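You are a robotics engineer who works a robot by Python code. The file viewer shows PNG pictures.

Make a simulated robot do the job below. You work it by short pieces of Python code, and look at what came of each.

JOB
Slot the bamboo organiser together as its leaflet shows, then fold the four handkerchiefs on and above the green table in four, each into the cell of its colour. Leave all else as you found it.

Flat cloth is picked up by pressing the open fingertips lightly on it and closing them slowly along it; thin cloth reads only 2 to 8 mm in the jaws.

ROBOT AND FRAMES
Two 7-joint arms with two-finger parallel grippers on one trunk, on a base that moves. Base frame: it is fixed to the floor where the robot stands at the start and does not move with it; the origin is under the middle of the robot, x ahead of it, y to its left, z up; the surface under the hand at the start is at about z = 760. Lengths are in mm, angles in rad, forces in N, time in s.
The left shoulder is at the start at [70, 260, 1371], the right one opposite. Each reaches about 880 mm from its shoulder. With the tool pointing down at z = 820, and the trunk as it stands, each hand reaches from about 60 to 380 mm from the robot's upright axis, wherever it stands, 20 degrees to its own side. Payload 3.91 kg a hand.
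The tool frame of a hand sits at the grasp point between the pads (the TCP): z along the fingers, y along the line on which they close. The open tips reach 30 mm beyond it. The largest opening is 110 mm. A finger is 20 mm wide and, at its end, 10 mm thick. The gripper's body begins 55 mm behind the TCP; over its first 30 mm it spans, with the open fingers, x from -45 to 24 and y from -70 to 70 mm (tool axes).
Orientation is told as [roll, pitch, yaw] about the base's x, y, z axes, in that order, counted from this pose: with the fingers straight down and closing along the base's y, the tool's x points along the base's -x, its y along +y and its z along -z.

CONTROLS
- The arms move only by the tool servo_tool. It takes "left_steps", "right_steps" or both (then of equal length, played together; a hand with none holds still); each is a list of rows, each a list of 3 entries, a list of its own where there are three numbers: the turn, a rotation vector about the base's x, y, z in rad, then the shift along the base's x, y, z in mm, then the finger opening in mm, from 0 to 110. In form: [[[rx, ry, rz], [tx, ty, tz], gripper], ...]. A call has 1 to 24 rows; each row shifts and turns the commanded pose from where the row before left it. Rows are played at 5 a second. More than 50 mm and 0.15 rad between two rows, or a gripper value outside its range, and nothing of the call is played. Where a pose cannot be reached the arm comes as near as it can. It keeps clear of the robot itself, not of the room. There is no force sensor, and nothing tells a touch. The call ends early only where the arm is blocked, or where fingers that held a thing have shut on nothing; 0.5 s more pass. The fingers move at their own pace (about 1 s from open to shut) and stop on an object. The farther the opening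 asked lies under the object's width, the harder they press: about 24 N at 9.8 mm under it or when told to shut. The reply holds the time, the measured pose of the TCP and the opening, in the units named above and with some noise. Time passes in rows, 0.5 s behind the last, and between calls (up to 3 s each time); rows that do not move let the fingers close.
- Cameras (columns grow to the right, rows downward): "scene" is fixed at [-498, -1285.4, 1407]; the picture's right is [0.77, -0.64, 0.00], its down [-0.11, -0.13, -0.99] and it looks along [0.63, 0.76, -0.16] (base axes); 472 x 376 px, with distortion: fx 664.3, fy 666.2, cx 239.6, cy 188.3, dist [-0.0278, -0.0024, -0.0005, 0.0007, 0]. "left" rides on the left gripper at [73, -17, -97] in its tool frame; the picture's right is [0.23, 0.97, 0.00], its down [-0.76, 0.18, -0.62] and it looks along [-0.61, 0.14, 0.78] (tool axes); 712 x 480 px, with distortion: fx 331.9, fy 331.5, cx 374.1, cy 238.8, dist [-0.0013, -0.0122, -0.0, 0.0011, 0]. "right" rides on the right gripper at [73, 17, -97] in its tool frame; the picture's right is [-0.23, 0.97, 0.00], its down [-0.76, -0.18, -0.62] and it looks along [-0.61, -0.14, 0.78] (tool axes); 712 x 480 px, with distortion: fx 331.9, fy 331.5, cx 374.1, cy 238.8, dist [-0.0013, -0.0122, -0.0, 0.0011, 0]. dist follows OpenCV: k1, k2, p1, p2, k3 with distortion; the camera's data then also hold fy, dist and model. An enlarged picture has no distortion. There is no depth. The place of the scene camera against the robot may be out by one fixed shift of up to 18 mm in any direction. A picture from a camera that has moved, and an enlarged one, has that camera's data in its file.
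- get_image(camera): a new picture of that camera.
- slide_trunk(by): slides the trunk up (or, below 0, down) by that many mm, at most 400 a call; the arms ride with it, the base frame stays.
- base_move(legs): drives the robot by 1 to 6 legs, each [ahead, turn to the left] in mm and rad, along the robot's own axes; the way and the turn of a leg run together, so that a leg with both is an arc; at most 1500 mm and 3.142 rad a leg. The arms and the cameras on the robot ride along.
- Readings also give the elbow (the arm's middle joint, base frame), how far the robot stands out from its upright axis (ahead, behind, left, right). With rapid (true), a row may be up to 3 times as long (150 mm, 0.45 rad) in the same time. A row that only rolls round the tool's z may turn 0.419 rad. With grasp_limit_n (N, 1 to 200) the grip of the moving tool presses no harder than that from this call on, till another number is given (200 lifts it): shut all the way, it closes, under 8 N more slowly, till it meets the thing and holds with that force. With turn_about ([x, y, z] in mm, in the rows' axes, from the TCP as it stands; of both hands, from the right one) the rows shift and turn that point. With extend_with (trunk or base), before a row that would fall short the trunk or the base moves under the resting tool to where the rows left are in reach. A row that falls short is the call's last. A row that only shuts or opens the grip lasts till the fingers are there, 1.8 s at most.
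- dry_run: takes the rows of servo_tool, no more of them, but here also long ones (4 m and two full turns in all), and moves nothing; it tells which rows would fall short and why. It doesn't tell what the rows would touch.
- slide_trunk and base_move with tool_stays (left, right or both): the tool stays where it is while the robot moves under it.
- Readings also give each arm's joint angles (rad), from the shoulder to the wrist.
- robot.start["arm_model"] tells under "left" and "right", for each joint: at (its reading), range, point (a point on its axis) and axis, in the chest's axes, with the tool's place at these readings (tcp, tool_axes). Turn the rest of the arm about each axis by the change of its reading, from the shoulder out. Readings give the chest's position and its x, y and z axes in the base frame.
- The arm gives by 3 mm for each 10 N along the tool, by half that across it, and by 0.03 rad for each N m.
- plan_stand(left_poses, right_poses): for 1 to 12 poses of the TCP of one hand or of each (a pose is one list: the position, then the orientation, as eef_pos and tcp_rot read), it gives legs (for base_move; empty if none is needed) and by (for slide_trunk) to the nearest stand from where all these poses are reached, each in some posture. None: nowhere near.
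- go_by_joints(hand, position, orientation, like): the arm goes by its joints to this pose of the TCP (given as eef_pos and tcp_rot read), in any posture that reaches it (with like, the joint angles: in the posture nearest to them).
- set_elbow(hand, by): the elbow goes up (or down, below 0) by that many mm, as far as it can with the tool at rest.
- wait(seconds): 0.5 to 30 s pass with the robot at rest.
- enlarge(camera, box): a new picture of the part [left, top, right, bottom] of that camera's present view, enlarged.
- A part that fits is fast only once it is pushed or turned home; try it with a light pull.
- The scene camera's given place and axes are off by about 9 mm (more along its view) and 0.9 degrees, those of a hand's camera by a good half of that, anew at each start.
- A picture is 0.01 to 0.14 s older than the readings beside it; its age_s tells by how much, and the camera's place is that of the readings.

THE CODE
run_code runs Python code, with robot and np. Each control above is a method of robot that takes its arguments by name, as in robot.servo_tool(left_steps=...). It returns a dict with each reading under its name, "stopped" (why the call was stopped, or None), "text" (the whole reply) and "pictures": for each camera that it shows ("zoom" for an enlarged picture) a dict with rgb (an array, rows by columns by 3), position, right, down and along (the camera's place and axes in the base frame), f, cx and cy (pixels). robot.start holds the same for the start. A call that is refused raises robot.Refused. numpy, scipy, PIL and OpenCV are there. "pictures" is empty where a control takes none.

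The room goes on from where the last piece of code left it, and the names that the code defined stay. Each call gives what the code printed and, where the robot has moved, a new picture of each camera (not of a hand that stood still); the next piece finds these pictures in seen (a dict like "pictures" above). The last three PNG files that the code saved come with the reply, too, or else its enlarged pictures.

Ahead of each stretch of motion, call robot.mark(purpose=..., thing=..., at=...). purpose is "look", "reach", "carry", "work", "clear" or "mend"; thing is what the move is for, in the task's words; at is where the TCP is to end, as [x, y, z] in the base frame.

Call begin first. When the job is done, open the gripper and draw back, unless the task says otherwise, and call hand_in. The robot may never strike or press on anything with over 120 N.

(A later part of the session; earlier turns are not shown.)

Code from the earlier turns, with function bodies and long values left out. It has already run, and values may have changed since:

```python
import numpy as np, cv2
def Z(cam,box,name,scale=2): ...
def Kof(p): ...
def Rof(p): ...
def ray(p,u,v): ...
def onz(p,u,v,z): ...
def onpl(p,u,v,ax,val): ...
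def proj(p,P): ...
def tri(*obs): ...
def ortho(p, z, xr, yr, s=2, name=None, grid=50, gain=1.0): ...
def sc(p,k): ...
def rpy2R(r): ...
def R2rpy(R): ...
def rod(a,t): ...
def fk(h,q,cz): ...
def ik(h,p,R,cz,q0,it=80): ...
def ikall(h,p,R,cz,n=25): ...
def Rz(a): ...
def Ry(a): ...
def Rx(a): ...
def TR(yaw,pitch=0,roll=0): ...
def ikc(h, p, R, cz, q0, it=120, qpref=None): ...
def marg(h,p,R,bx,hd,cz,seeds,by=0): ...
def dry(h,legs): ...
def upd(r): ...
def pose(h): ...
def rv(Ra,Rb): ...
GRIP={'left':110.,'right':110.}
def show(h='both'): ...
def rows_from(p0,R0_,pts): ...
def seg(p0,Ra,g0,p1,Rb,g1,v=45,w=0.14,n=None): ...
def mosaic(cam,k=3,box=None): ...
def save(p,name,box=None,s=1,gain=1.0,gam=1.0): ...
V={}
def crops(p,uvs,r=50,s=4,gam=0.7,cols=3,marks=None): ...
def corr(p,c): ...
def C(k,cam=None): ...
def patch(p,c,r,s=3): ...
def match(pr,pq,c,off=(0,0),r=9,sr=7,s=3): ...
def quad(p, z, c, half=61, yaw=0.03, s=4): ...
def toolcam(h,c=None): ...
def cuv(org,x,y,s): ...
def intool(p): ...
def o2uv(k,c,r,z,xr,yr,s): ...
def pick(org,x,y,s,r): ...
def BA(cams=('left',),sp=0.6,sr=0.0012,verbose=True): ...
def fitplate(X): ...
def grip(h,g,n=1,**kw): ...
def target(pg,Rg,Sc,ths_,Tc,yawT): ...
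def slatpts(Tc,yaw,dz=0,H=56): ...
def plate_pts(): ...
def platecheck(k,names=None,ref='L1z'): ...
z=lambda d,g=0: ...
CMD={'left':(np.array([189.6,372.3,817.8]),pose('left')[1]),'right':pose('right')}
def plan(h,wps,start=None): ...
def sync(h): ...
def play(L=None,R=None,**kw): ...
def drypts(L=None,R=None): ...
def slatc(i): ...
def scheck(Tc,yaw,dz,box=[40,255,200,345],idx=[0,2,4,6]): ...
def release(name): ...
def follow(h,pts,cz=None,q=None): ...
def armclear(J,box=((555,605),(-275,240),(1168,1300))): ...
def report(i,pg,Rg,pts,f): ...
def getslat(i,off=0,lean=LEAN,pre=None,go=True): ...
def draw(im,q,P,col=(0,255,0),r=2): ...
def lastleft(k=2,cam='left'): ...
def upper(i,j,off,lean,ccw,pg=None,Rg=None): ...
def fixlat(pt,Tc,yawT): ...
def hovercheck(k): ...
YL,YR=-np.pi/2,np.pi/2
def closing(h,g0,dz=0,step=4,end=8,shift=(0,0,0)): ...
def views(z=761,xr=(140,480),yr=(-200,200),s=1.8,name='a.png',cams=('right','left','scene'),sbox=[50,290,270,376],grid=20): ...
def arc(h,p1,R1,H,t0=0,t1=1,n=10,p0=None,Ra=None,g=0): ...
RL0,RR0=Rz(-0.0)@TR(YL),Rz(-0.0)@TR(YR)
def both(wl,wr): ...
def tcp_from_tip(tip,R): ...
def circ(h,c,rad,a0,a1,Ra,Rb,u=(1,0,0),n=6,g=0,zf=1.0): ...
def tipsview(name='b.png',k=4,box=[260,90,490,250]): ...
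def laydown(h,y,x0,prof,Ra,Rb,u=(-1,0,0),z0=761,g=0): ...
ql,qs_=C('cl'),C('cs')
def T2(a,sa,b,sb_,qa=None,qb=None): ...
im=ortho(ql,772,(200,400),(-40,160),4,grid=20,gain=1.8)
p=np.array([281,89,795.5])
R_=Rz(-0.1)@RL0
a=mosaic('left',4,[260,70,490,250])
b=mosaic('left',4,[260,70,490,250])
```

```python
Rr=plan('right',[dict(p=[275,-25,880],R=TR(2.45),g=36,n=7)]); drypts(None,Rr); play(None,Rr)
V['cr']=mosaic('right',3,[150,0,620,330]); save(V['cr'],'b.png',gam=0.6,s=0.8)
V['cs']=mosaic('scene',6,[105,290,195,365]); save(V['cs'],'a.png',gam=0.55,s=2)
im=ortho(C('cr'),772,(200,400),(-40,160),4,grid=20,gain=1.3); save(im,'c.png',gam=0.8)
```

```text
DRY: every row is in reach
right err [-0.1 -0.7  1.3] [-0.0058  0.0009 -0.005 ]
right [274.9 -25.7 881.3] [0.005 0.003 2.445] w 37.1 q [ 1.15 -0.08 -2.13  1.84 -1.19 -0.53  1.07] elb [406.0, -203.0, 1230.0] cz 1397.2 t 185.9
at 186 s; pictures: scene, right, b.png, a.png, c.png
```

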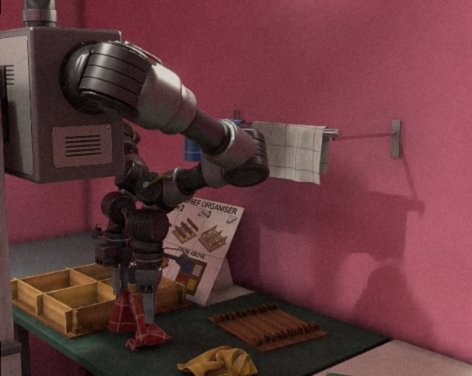

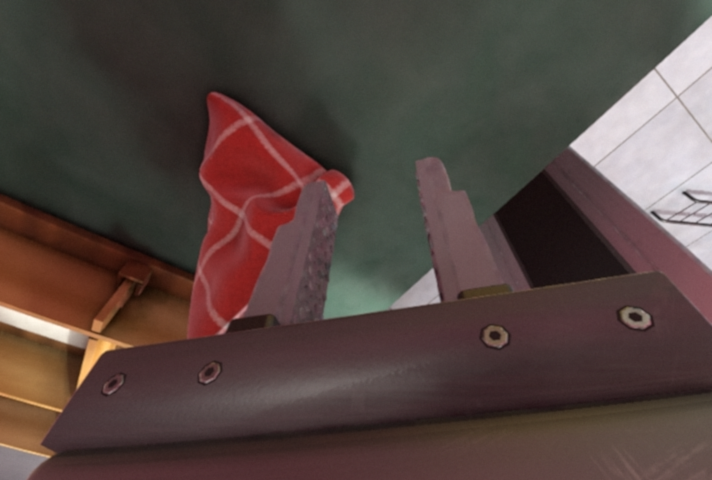

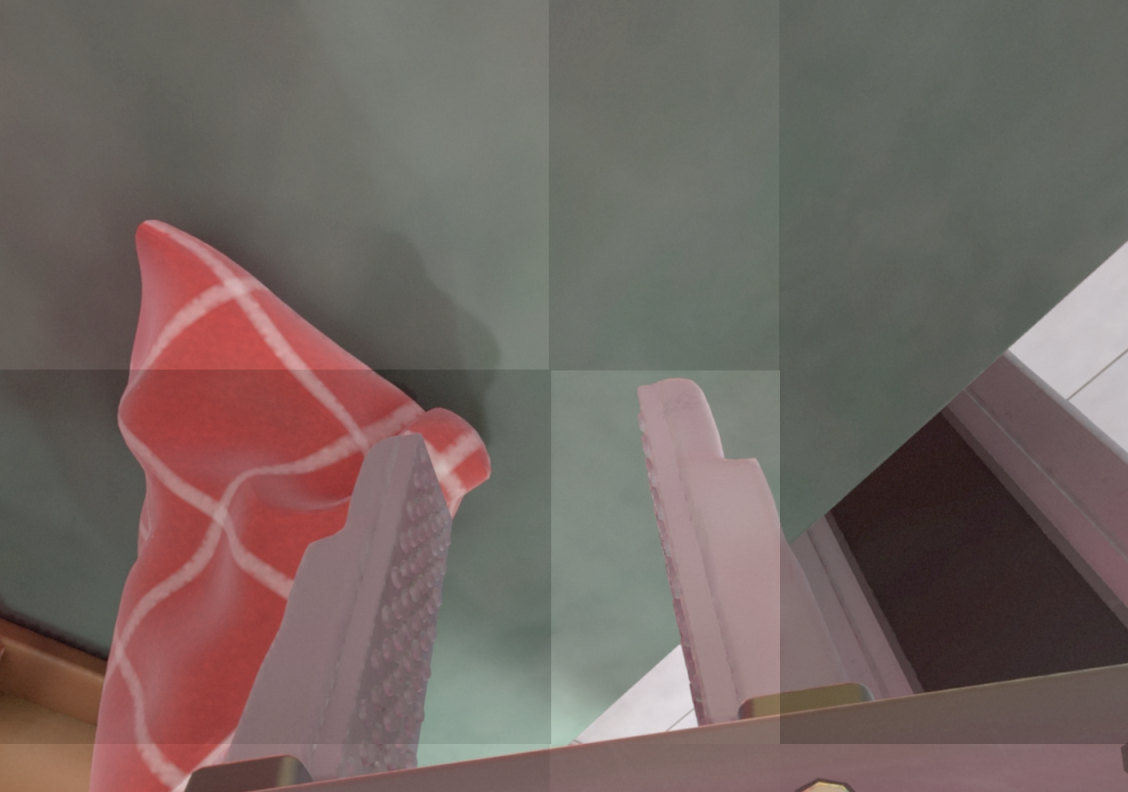

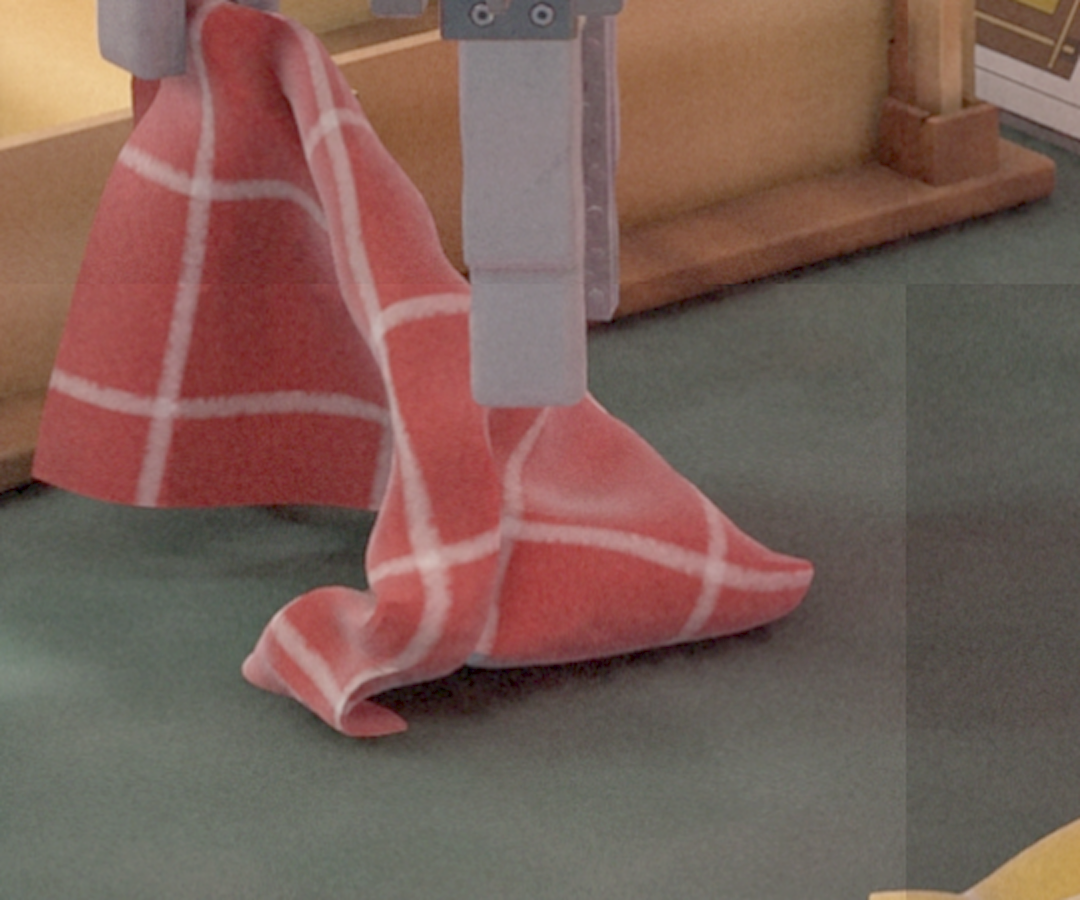

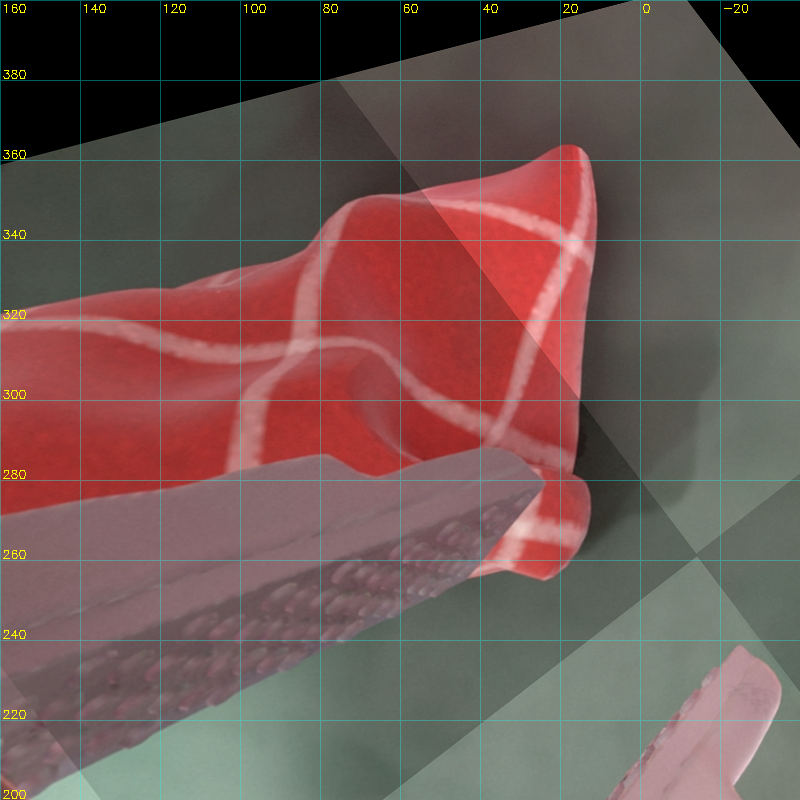

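```python
L=plan('left',[dict(p=[300,115,980],n=3),dict(p=[310,55,1050],n=4)])
Rr=plan('right',[dict(p=[300,-140,890],R=TR(YR,-0.3),n=7)])
drypts(L,Rr); play(L,Rr)
V['cr']=mosaic('right',3,[150,0,620,330]); save(V['cr'],'b.png',gam=0.6,s=0.8)
V['cs']=mosaic('scene',6,[115,235,200,345]); save(V['cs'],'a.png',gam=0.55,s=1.6)
```

```text
DRY: every row is in reach
left err [-0.7 -1.4  1.5] [ 0.002  -0.     -0.0002]
left [ 309.3   53.6 1051.5] [ 0.     0.002 -1.571] w 10.9 q [ 1.63 -0.03 -1.98  2.27 -1.21 -0.21  2.24] elb [447.0, 220.0, 1404.0] cz 1395.7 t 187.8
right err [ 0.5 -0.6  1. ] [-0.002   0.0019 -0.0032]
right [ 300.5 -140.6  891. ] [ 0.002 -0.298  1.567] w 37.1 q [ 1.06  0.58 -1.99  2.08 -0.76 -0.63  1.21] elb [354.0, -444.0, 1223.0] cz 1395.7 t 187.8
at 190 s; pictures: scene, right, left, b.png, a.png
```

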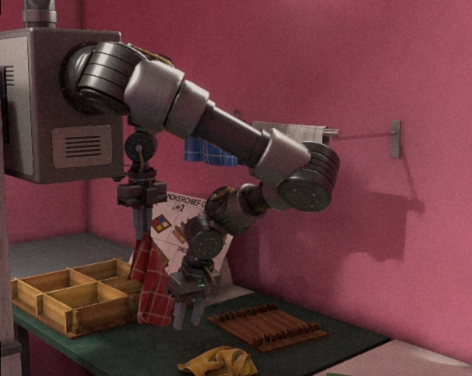

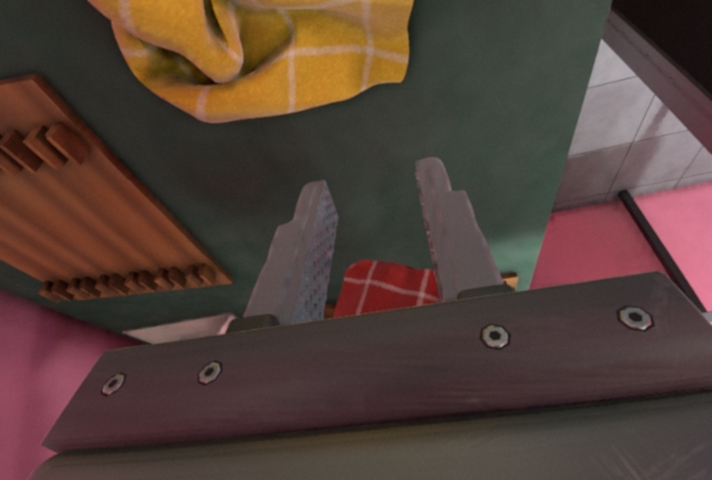

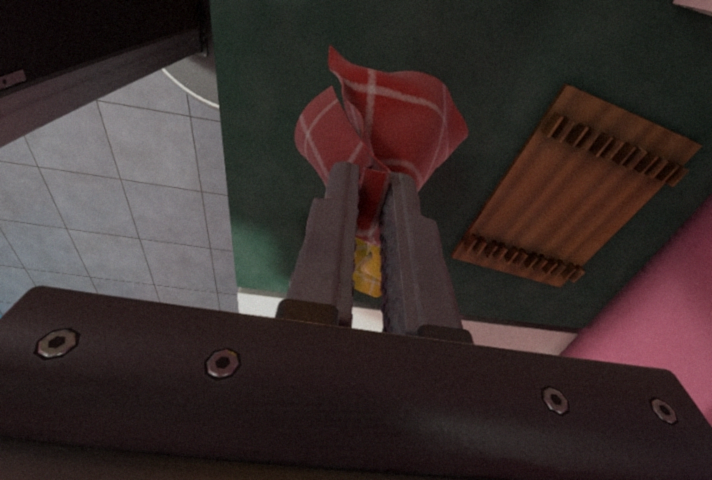

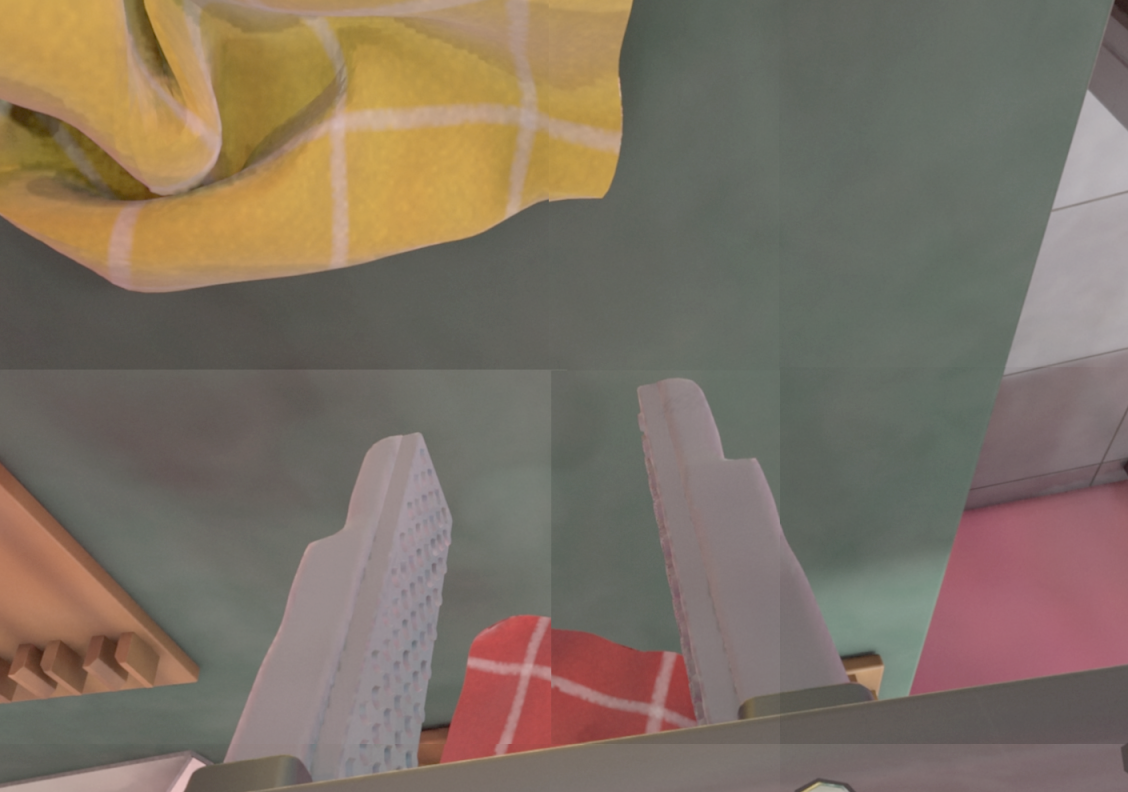

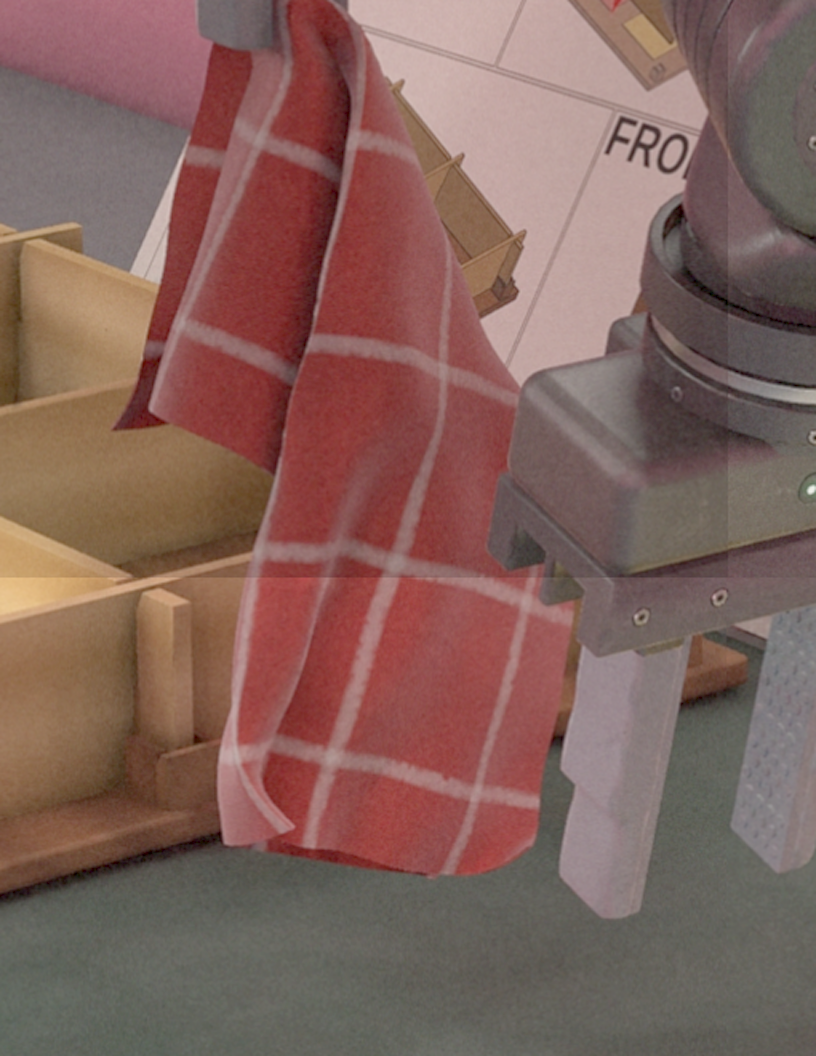

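```python
show('left');show('right')
```

```text
left [ 309.3   53.6 1051.5] [ 0.     0.002 -1.571] w 10.9 q [ 1.63 -0.03 -1.98  2.27 -1.21 -0.21  2.24] elb [447.0, 220.0, 1404.0] cz 1395.7 t 187.8
right [ 300.5 -140.6  891. ] [ 0.002 -0.298  1.567] w 37.1 q [ 1.06  0.58 -1.99  2.08 -0.76 -0.63  1.21] elb [354.0, -444.0, 1223.0] cz 1395.7 t 187.8
at 190 s; pictures: none, as the robot has not moved
```

```python
V['s']=mosaic('scene',4,[30,130,330,376]); V['r']=mosaic('right',2); V['l']=mosaic('left',2)
save(V['s'],'a.png',gam=0.8); save(V['r'],'b.png',gam=0.7); save(V['l'],'c.png',gam=0.7)
```

```text
at 190 s; pictures: a.png, b.png, c.png
```

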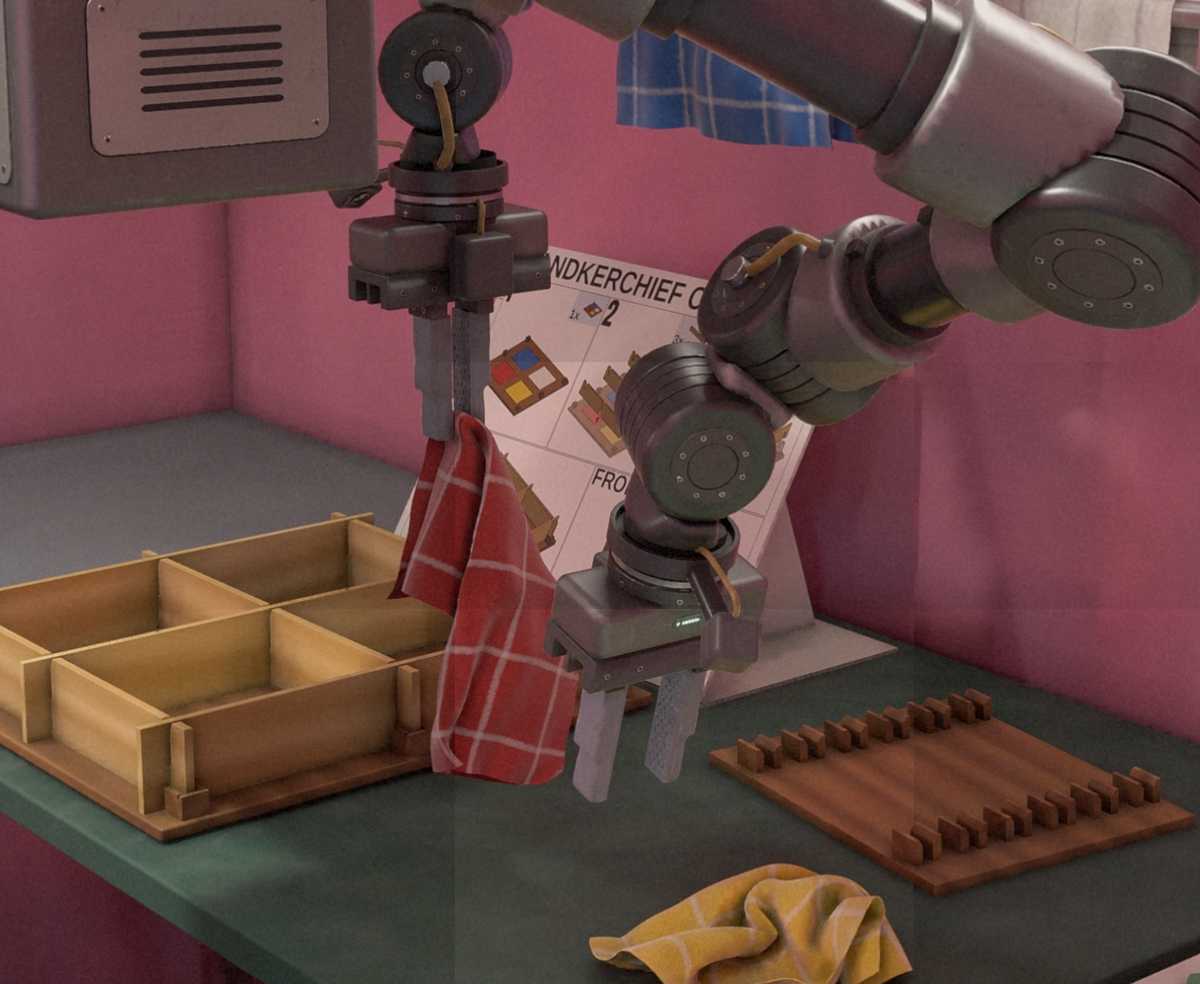

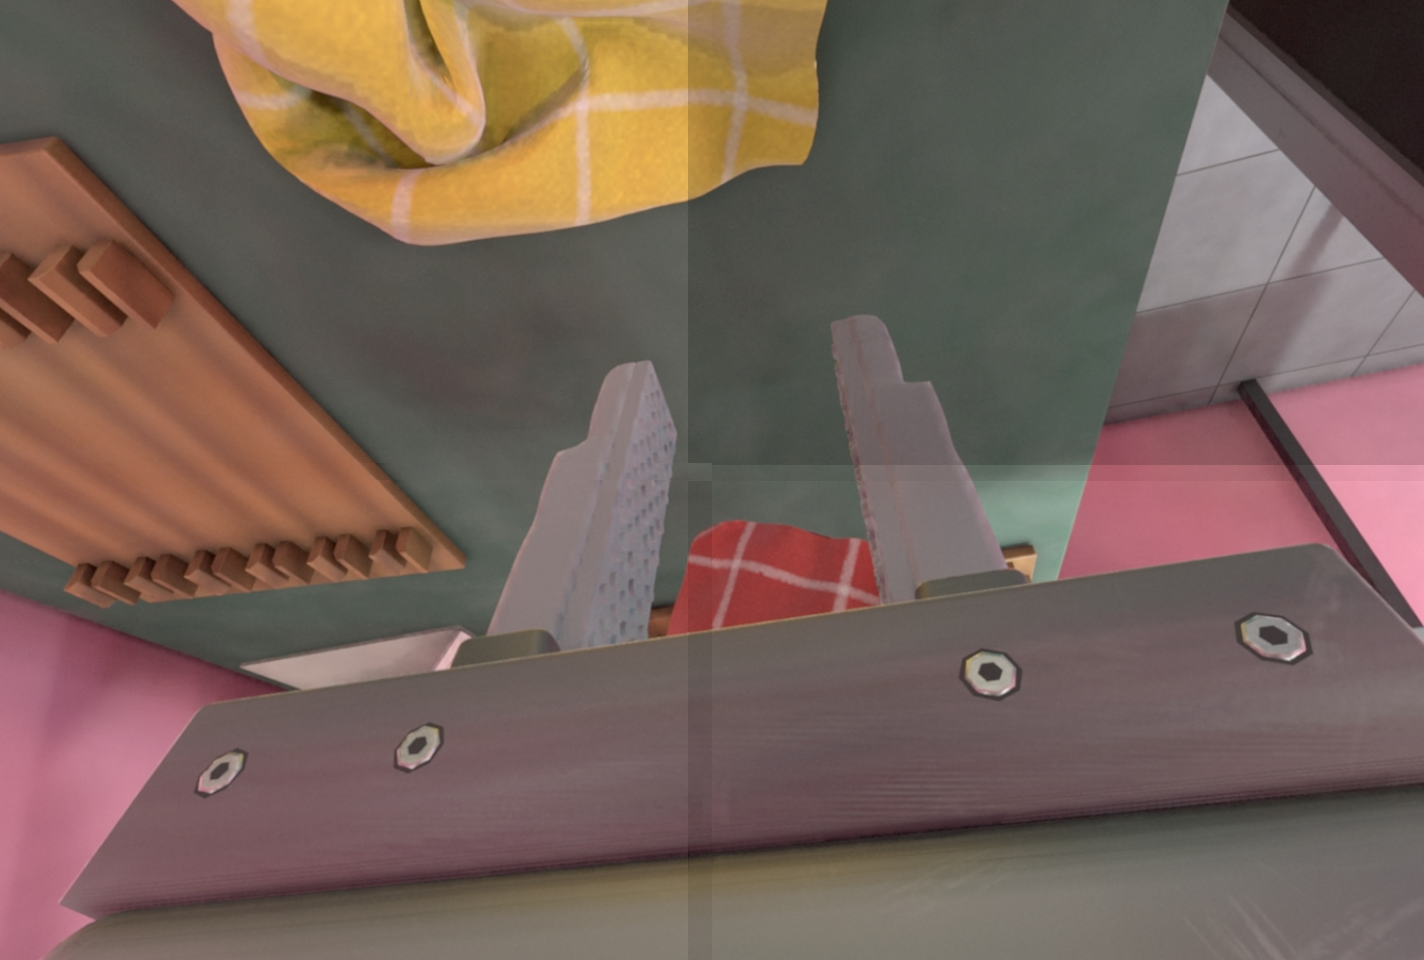

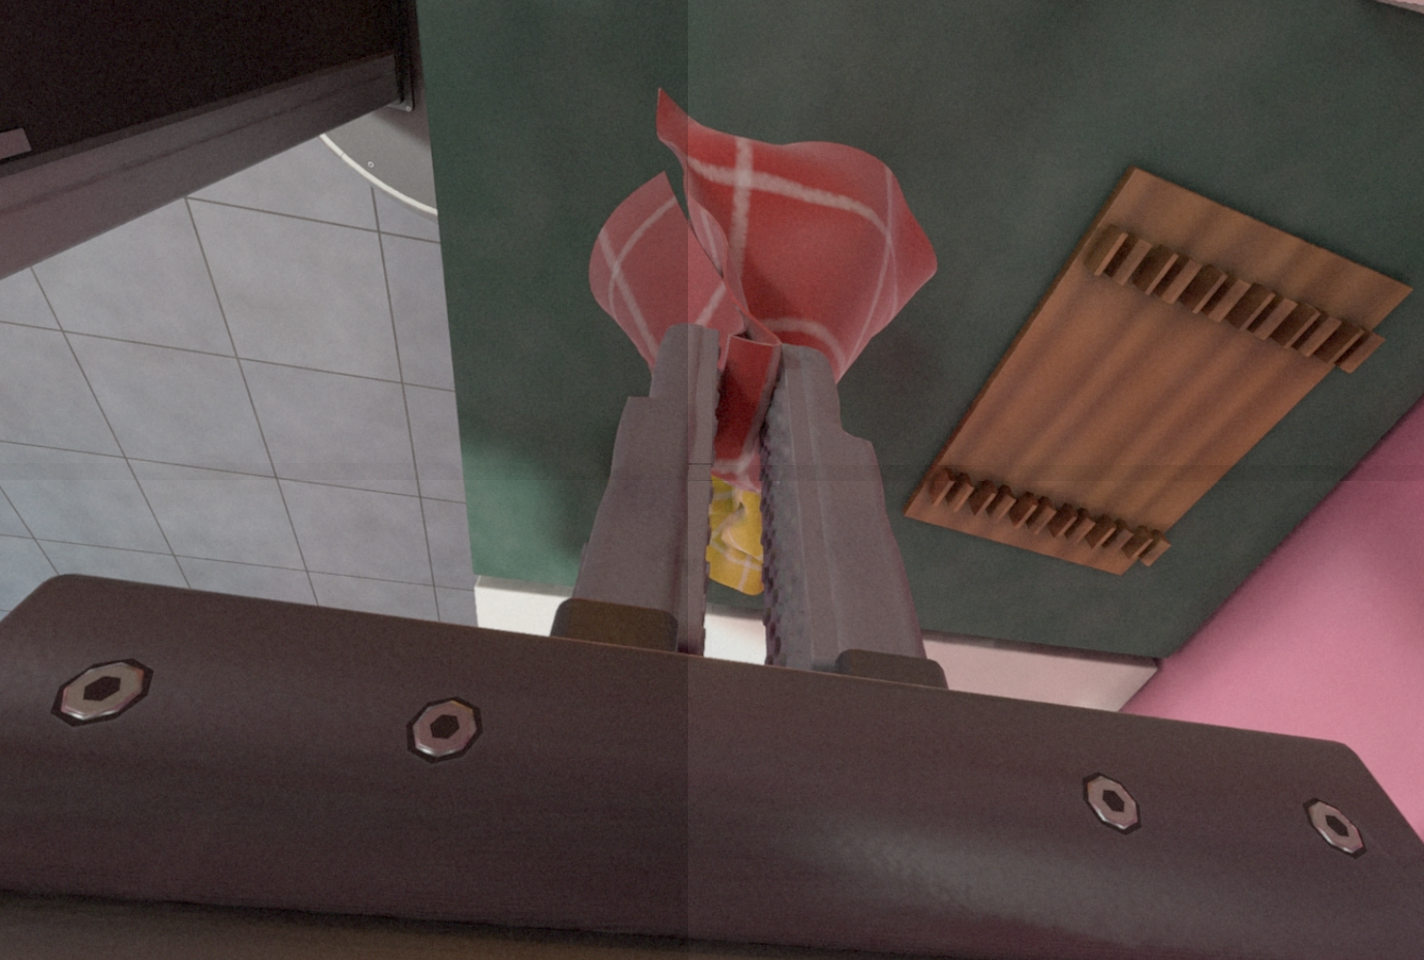

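```python
V['sz']=mosaic('scene',6,[115,225,190,335]); save(V['sz'],'a.png',gam=0.7,s=1.8)
V['rz']=mosaic('right',6,[320,240,460,330]); save(V['rz'],'b.png',gam=0.7,s=1.3)
V['lz']=mosaic('left',6,[280,30,480,260]); save(V['lz'],'c.png',gam=0.7,s=0.8)
```

```text
at 190 s; pictures: a.png, b.png, c.png
```

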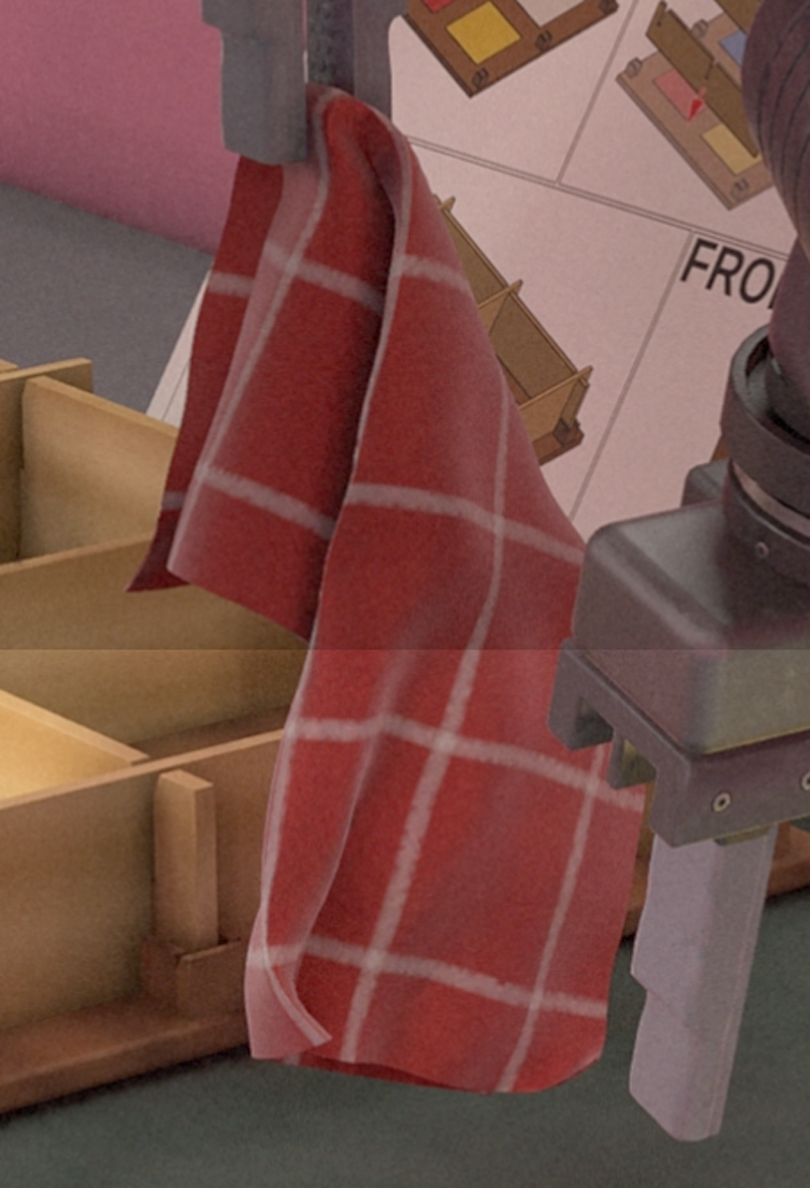

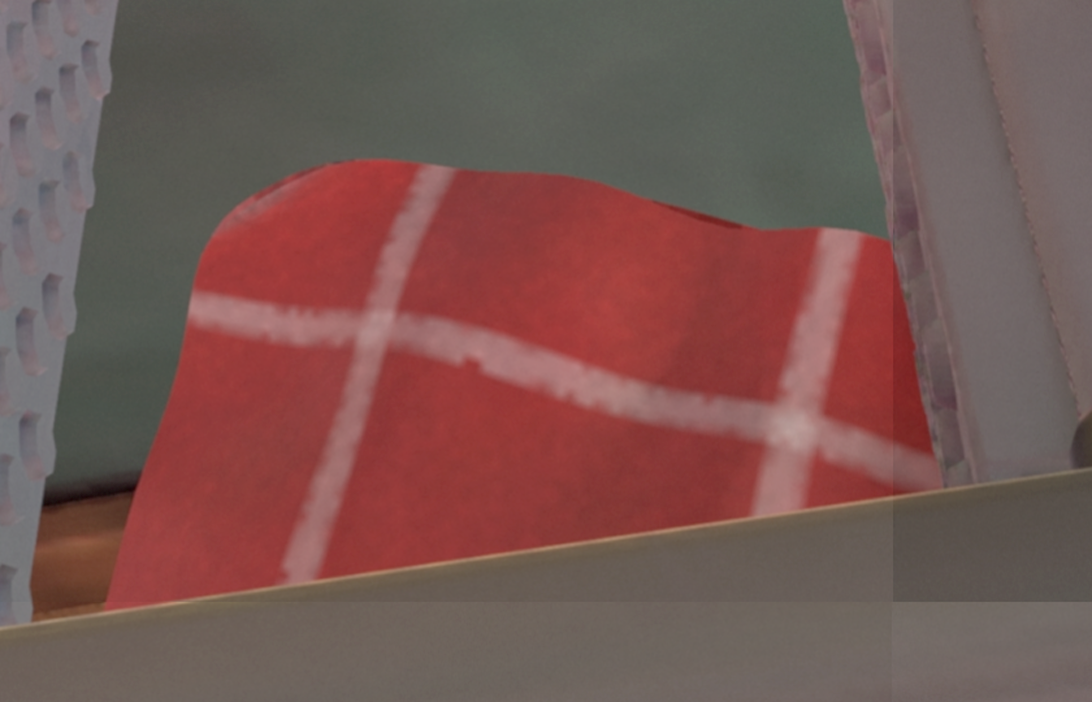

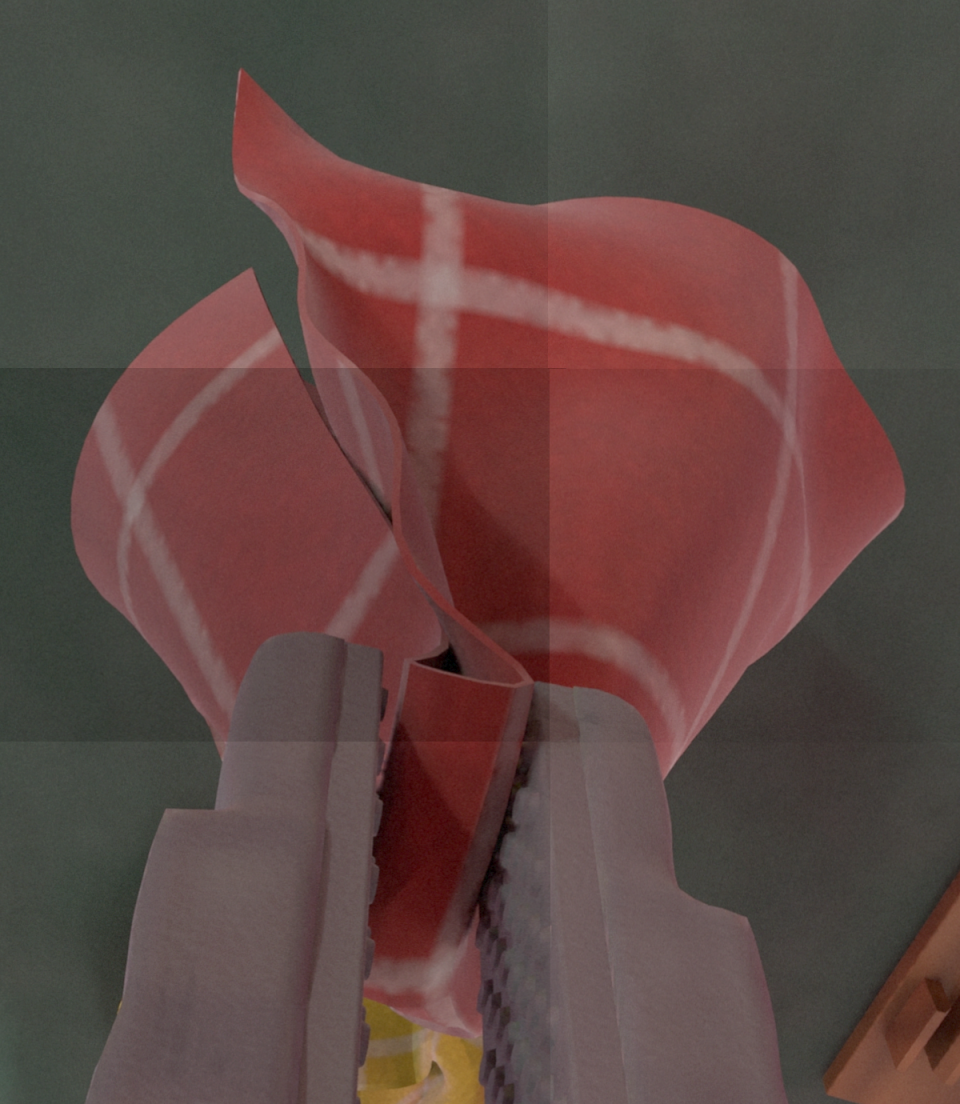

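```python
qs_=C('sz'); qr=C('rz')
A=T2((800,428),1.3,(375,962),1.8,qr,qs_); B=T2((378,328),1.3,(537,1003),1.8,qr,qs_)
print(A,B,np.linalg.norm(A[0]-B[0]))
print(T2((843,230),1.3,(350,1058),1.8,qr,qs_),T2((437,168),1.3,(510,1090),1.8,qr,qs_))
for uv in [(265,955),(325,1040),(255,1055),(292,728),(350,492),(405,265)]:
    o,w=ray(qs_,(uv[0]+.5)/1.8-.5,(uv[1]+.5)/1.8-.5)
    print(uv,[np.round(o+w*(y-o[1])/w[1],0) for y in (0,20,40)])
```

```text
(array([291.64,   3.56, 851.16]), [0.3, 0.3]) (array([334.48,   5.5 , 831.3 ]), [0.4, 0.4]) 47.25507284567033
(array([283.94,   1.79, 831.25]), [0.1, 0.1]) (array([326.64,   4.91, 813.12]), [0.4, 0.4])
(265, 955) [array([262.,   0., 860.]), array([274.,  20., 852.]), array([286.,  40., 843.])]
(325, 1040) [array([277.,   0., 838.]), array([289.,  20., 829.]), array([301.,  40., 820.])]
(255, 1055) [array([259.,   0., 839.]), array([271.,  20., 830.]), array([283.,  40., 821.])]
(292, 728) [array([270.,   0., 909.]), array([282.,  20., 902.]), array([294.,  40., 894.])]
(350, 492) [array([285.,   0., 959.]), array([298.,  20., 952.]), array([310.,  40., 945.])]
(405, 265) [array([ 300.,    0., 1006.]), array([ 313.,   20., 1000.]), array([325.,  40., 994.])]
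at 190 s; pictures: none, as the robot has not moved
```

```python
print(CMD['left'][0],CMD['right'][0],GRIP)
Rl=CMD['left'][1]
L=plan('left',[dict(p=[322,12,1012],v=22),dict(p=[324,14,995],v=12),dict(p=[324,36,968],v=16),dict(p=[324,90,928],v=20),dict(p=[324,140,892],v=20)])
R=[(CMD['right'][0],CMD['right'][1],30)]*(len(L)-5)+plan('right',[dict(p=[280,-70,870],R=TR(YR,-0.2),g=30,n=5)])
print(len(L),len(R)); drypts(L,R)
robot.mark(purpose='mend',thing='red handkerchief',at=[324,140,892])
r=play(L,R)
views(z=765,xr=(180,460),yr=(-140,200),s=2)
save(mosaic('scene',5,[70,240,250,376]),'b.png',gam=0.7)
```

```text
[ 310.   55. 1050.] [ 300. -140.  890.] {'left': 0.0, 'right': 36.0}
16 16
DRY: every row is in reach
left err [-1.  -1.1  0.9] [ 0.002  -0.     -0.0022]
left [323.  138.9 892.9] [ 0.     0.002 -1.573] w 10.9 q [ 1.28  0.24 -2.2   1.99 -1.02 -0.54  1.7 ] elb [422.0, 325.0, 1270.0] cz 1396.2 t 193.9
right err [-0.3  0.   0.9] [ 0.001   0.002  -0.0014]
right [279.7 -70.  870.9] [ 0.002 -0.201  1.569] w 31.1 q [ 1.04  0.27 -2.02  1.97 -0.95 -0.7   1.52] elb [384.0, -335.0, 1196.0] cz 1396.2 t 193.9
at 195 s; pictures: scene, right, left, a.png, b.png
```

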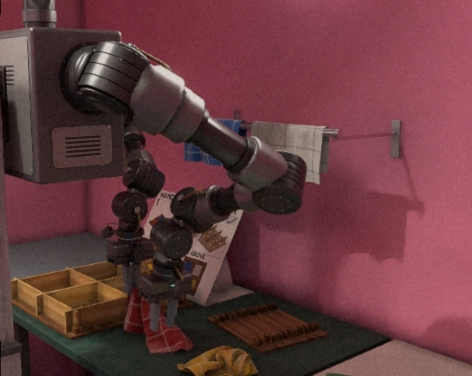

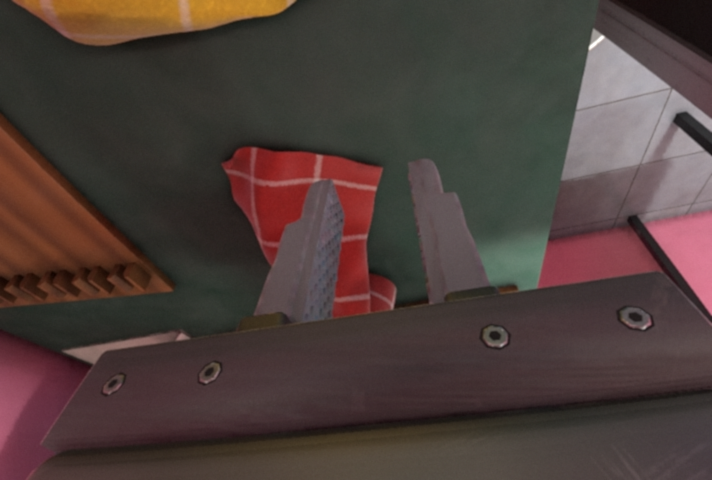

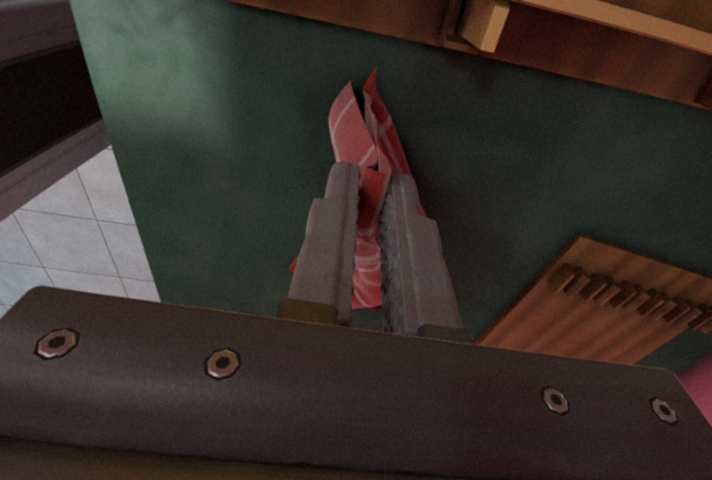

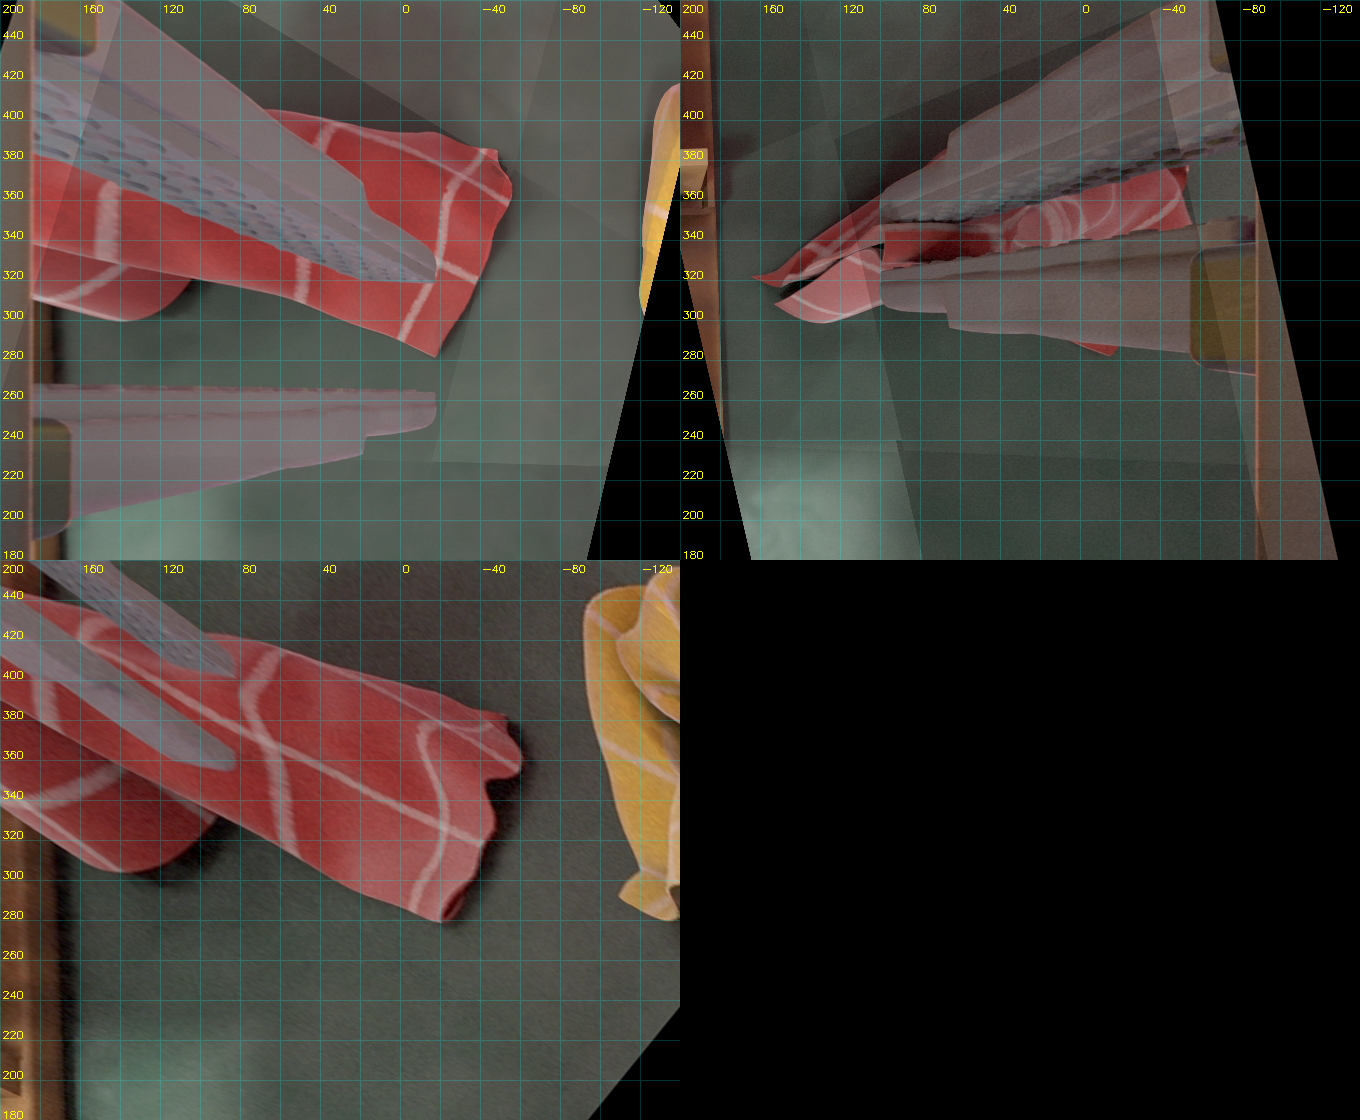

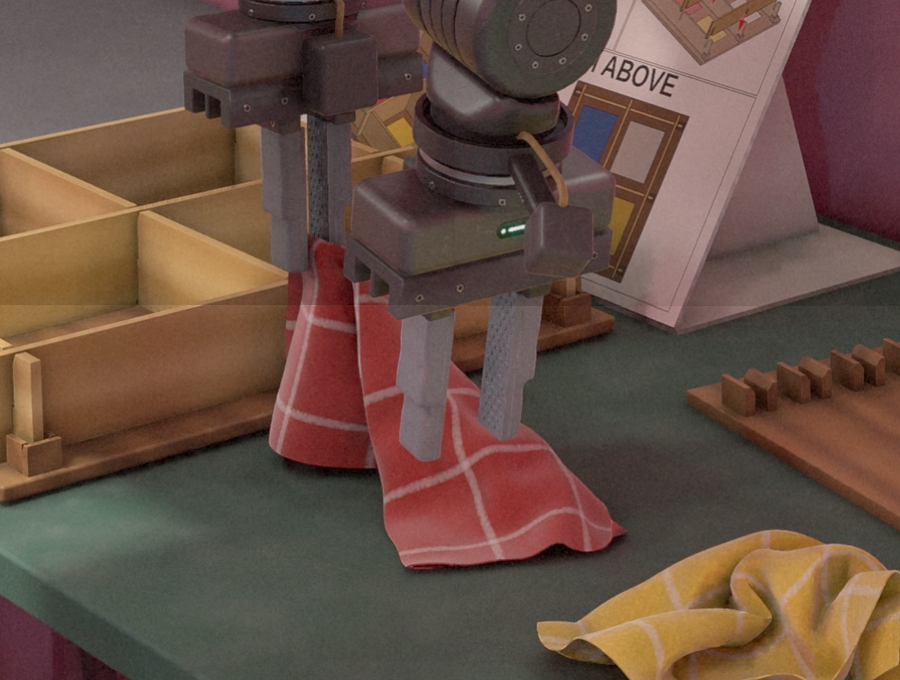

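```python
V['sz']=mosaic('scene',6,[135,305,205,365]); save(V['sz'],'a.png',gam=0.7,s=2.5)
V['rz']=mosaic('right',6,[290,135,410,300]); save(V['rz'],'b.png',gam=0.7,s=1.2)
```

```text
at 195 s; pictures: a.png, b.png
```

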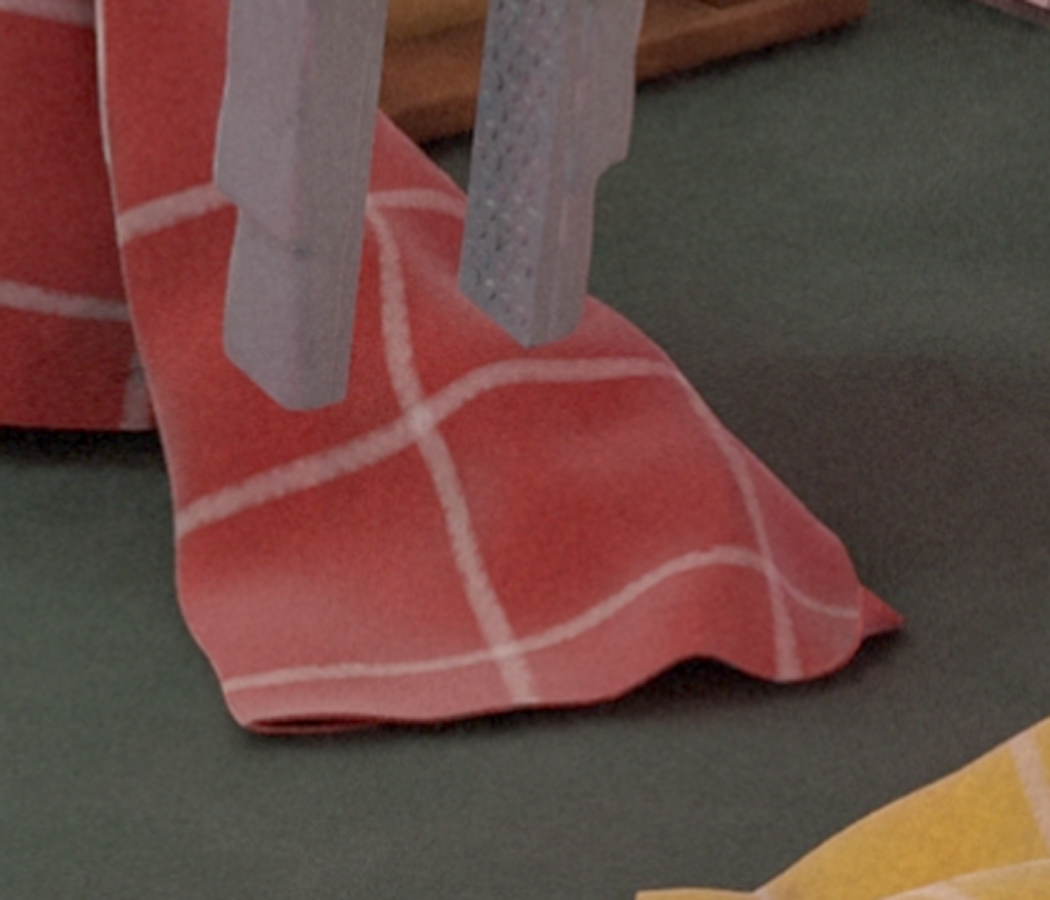

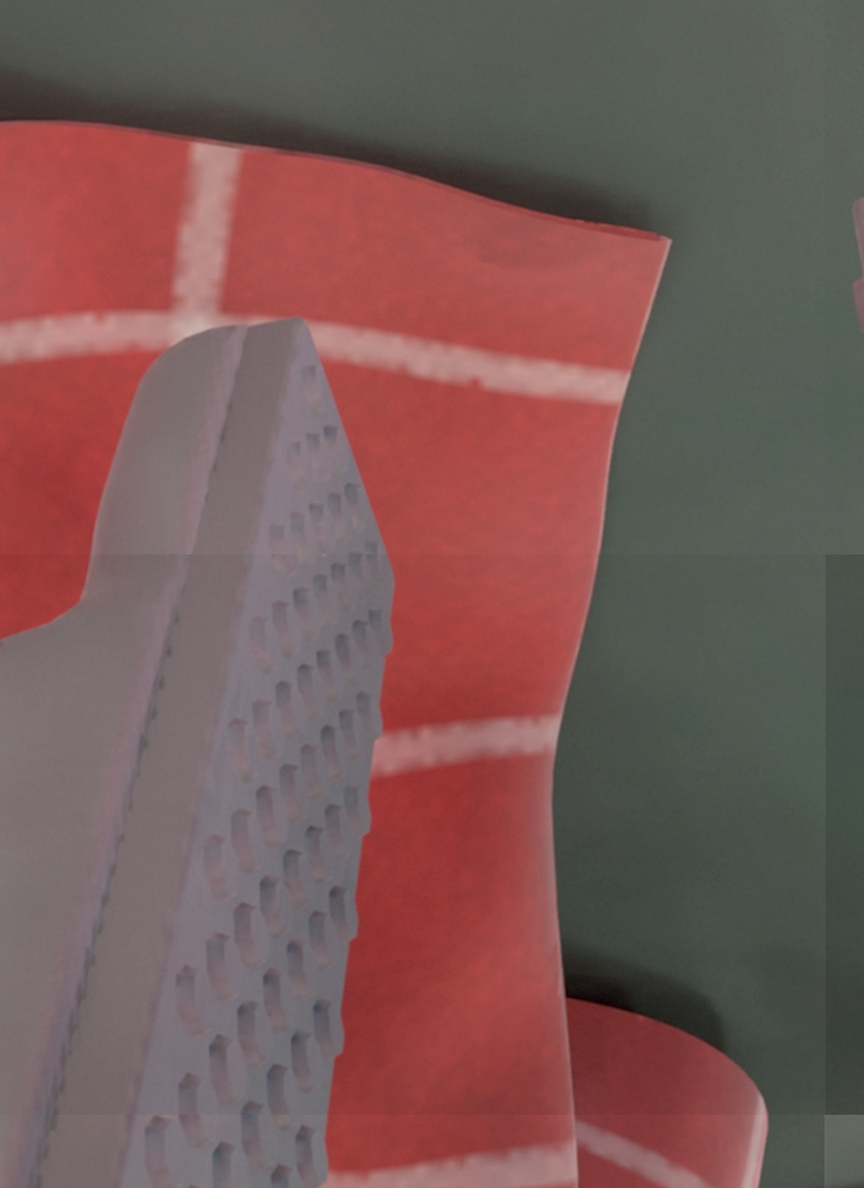

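```python
qs_=C('sz'); qr=C('rz')
for a,b in [((670,240),(243,722)),((627,385),(225,685)),((556,733),(178,522)),((575,1160),(120,232)),((195,330),(507,652)),((215,145),(525,703))]:
    print(T2(a,1.2,b,2.5,qr,qs_))
```

```text
(array([281.87, -15.67, 763.1 ]), [0.1, 0.1])
(array([290.27,   3.15, 760.74]), [0.2, 0.2])
(array([308.16,  45.03, 769.78]), [0.0, 0.0])
(array([313.62,  70.66, 810.56]), [0.4, 0.4])
(array([330.62, -15.93, 761.71]), [0.3, 0.3])
(array([320.6 , -36.64, 762.71]), [0.1, 0.1])
at 195 s; pictures: none, as the robot has not moved
```

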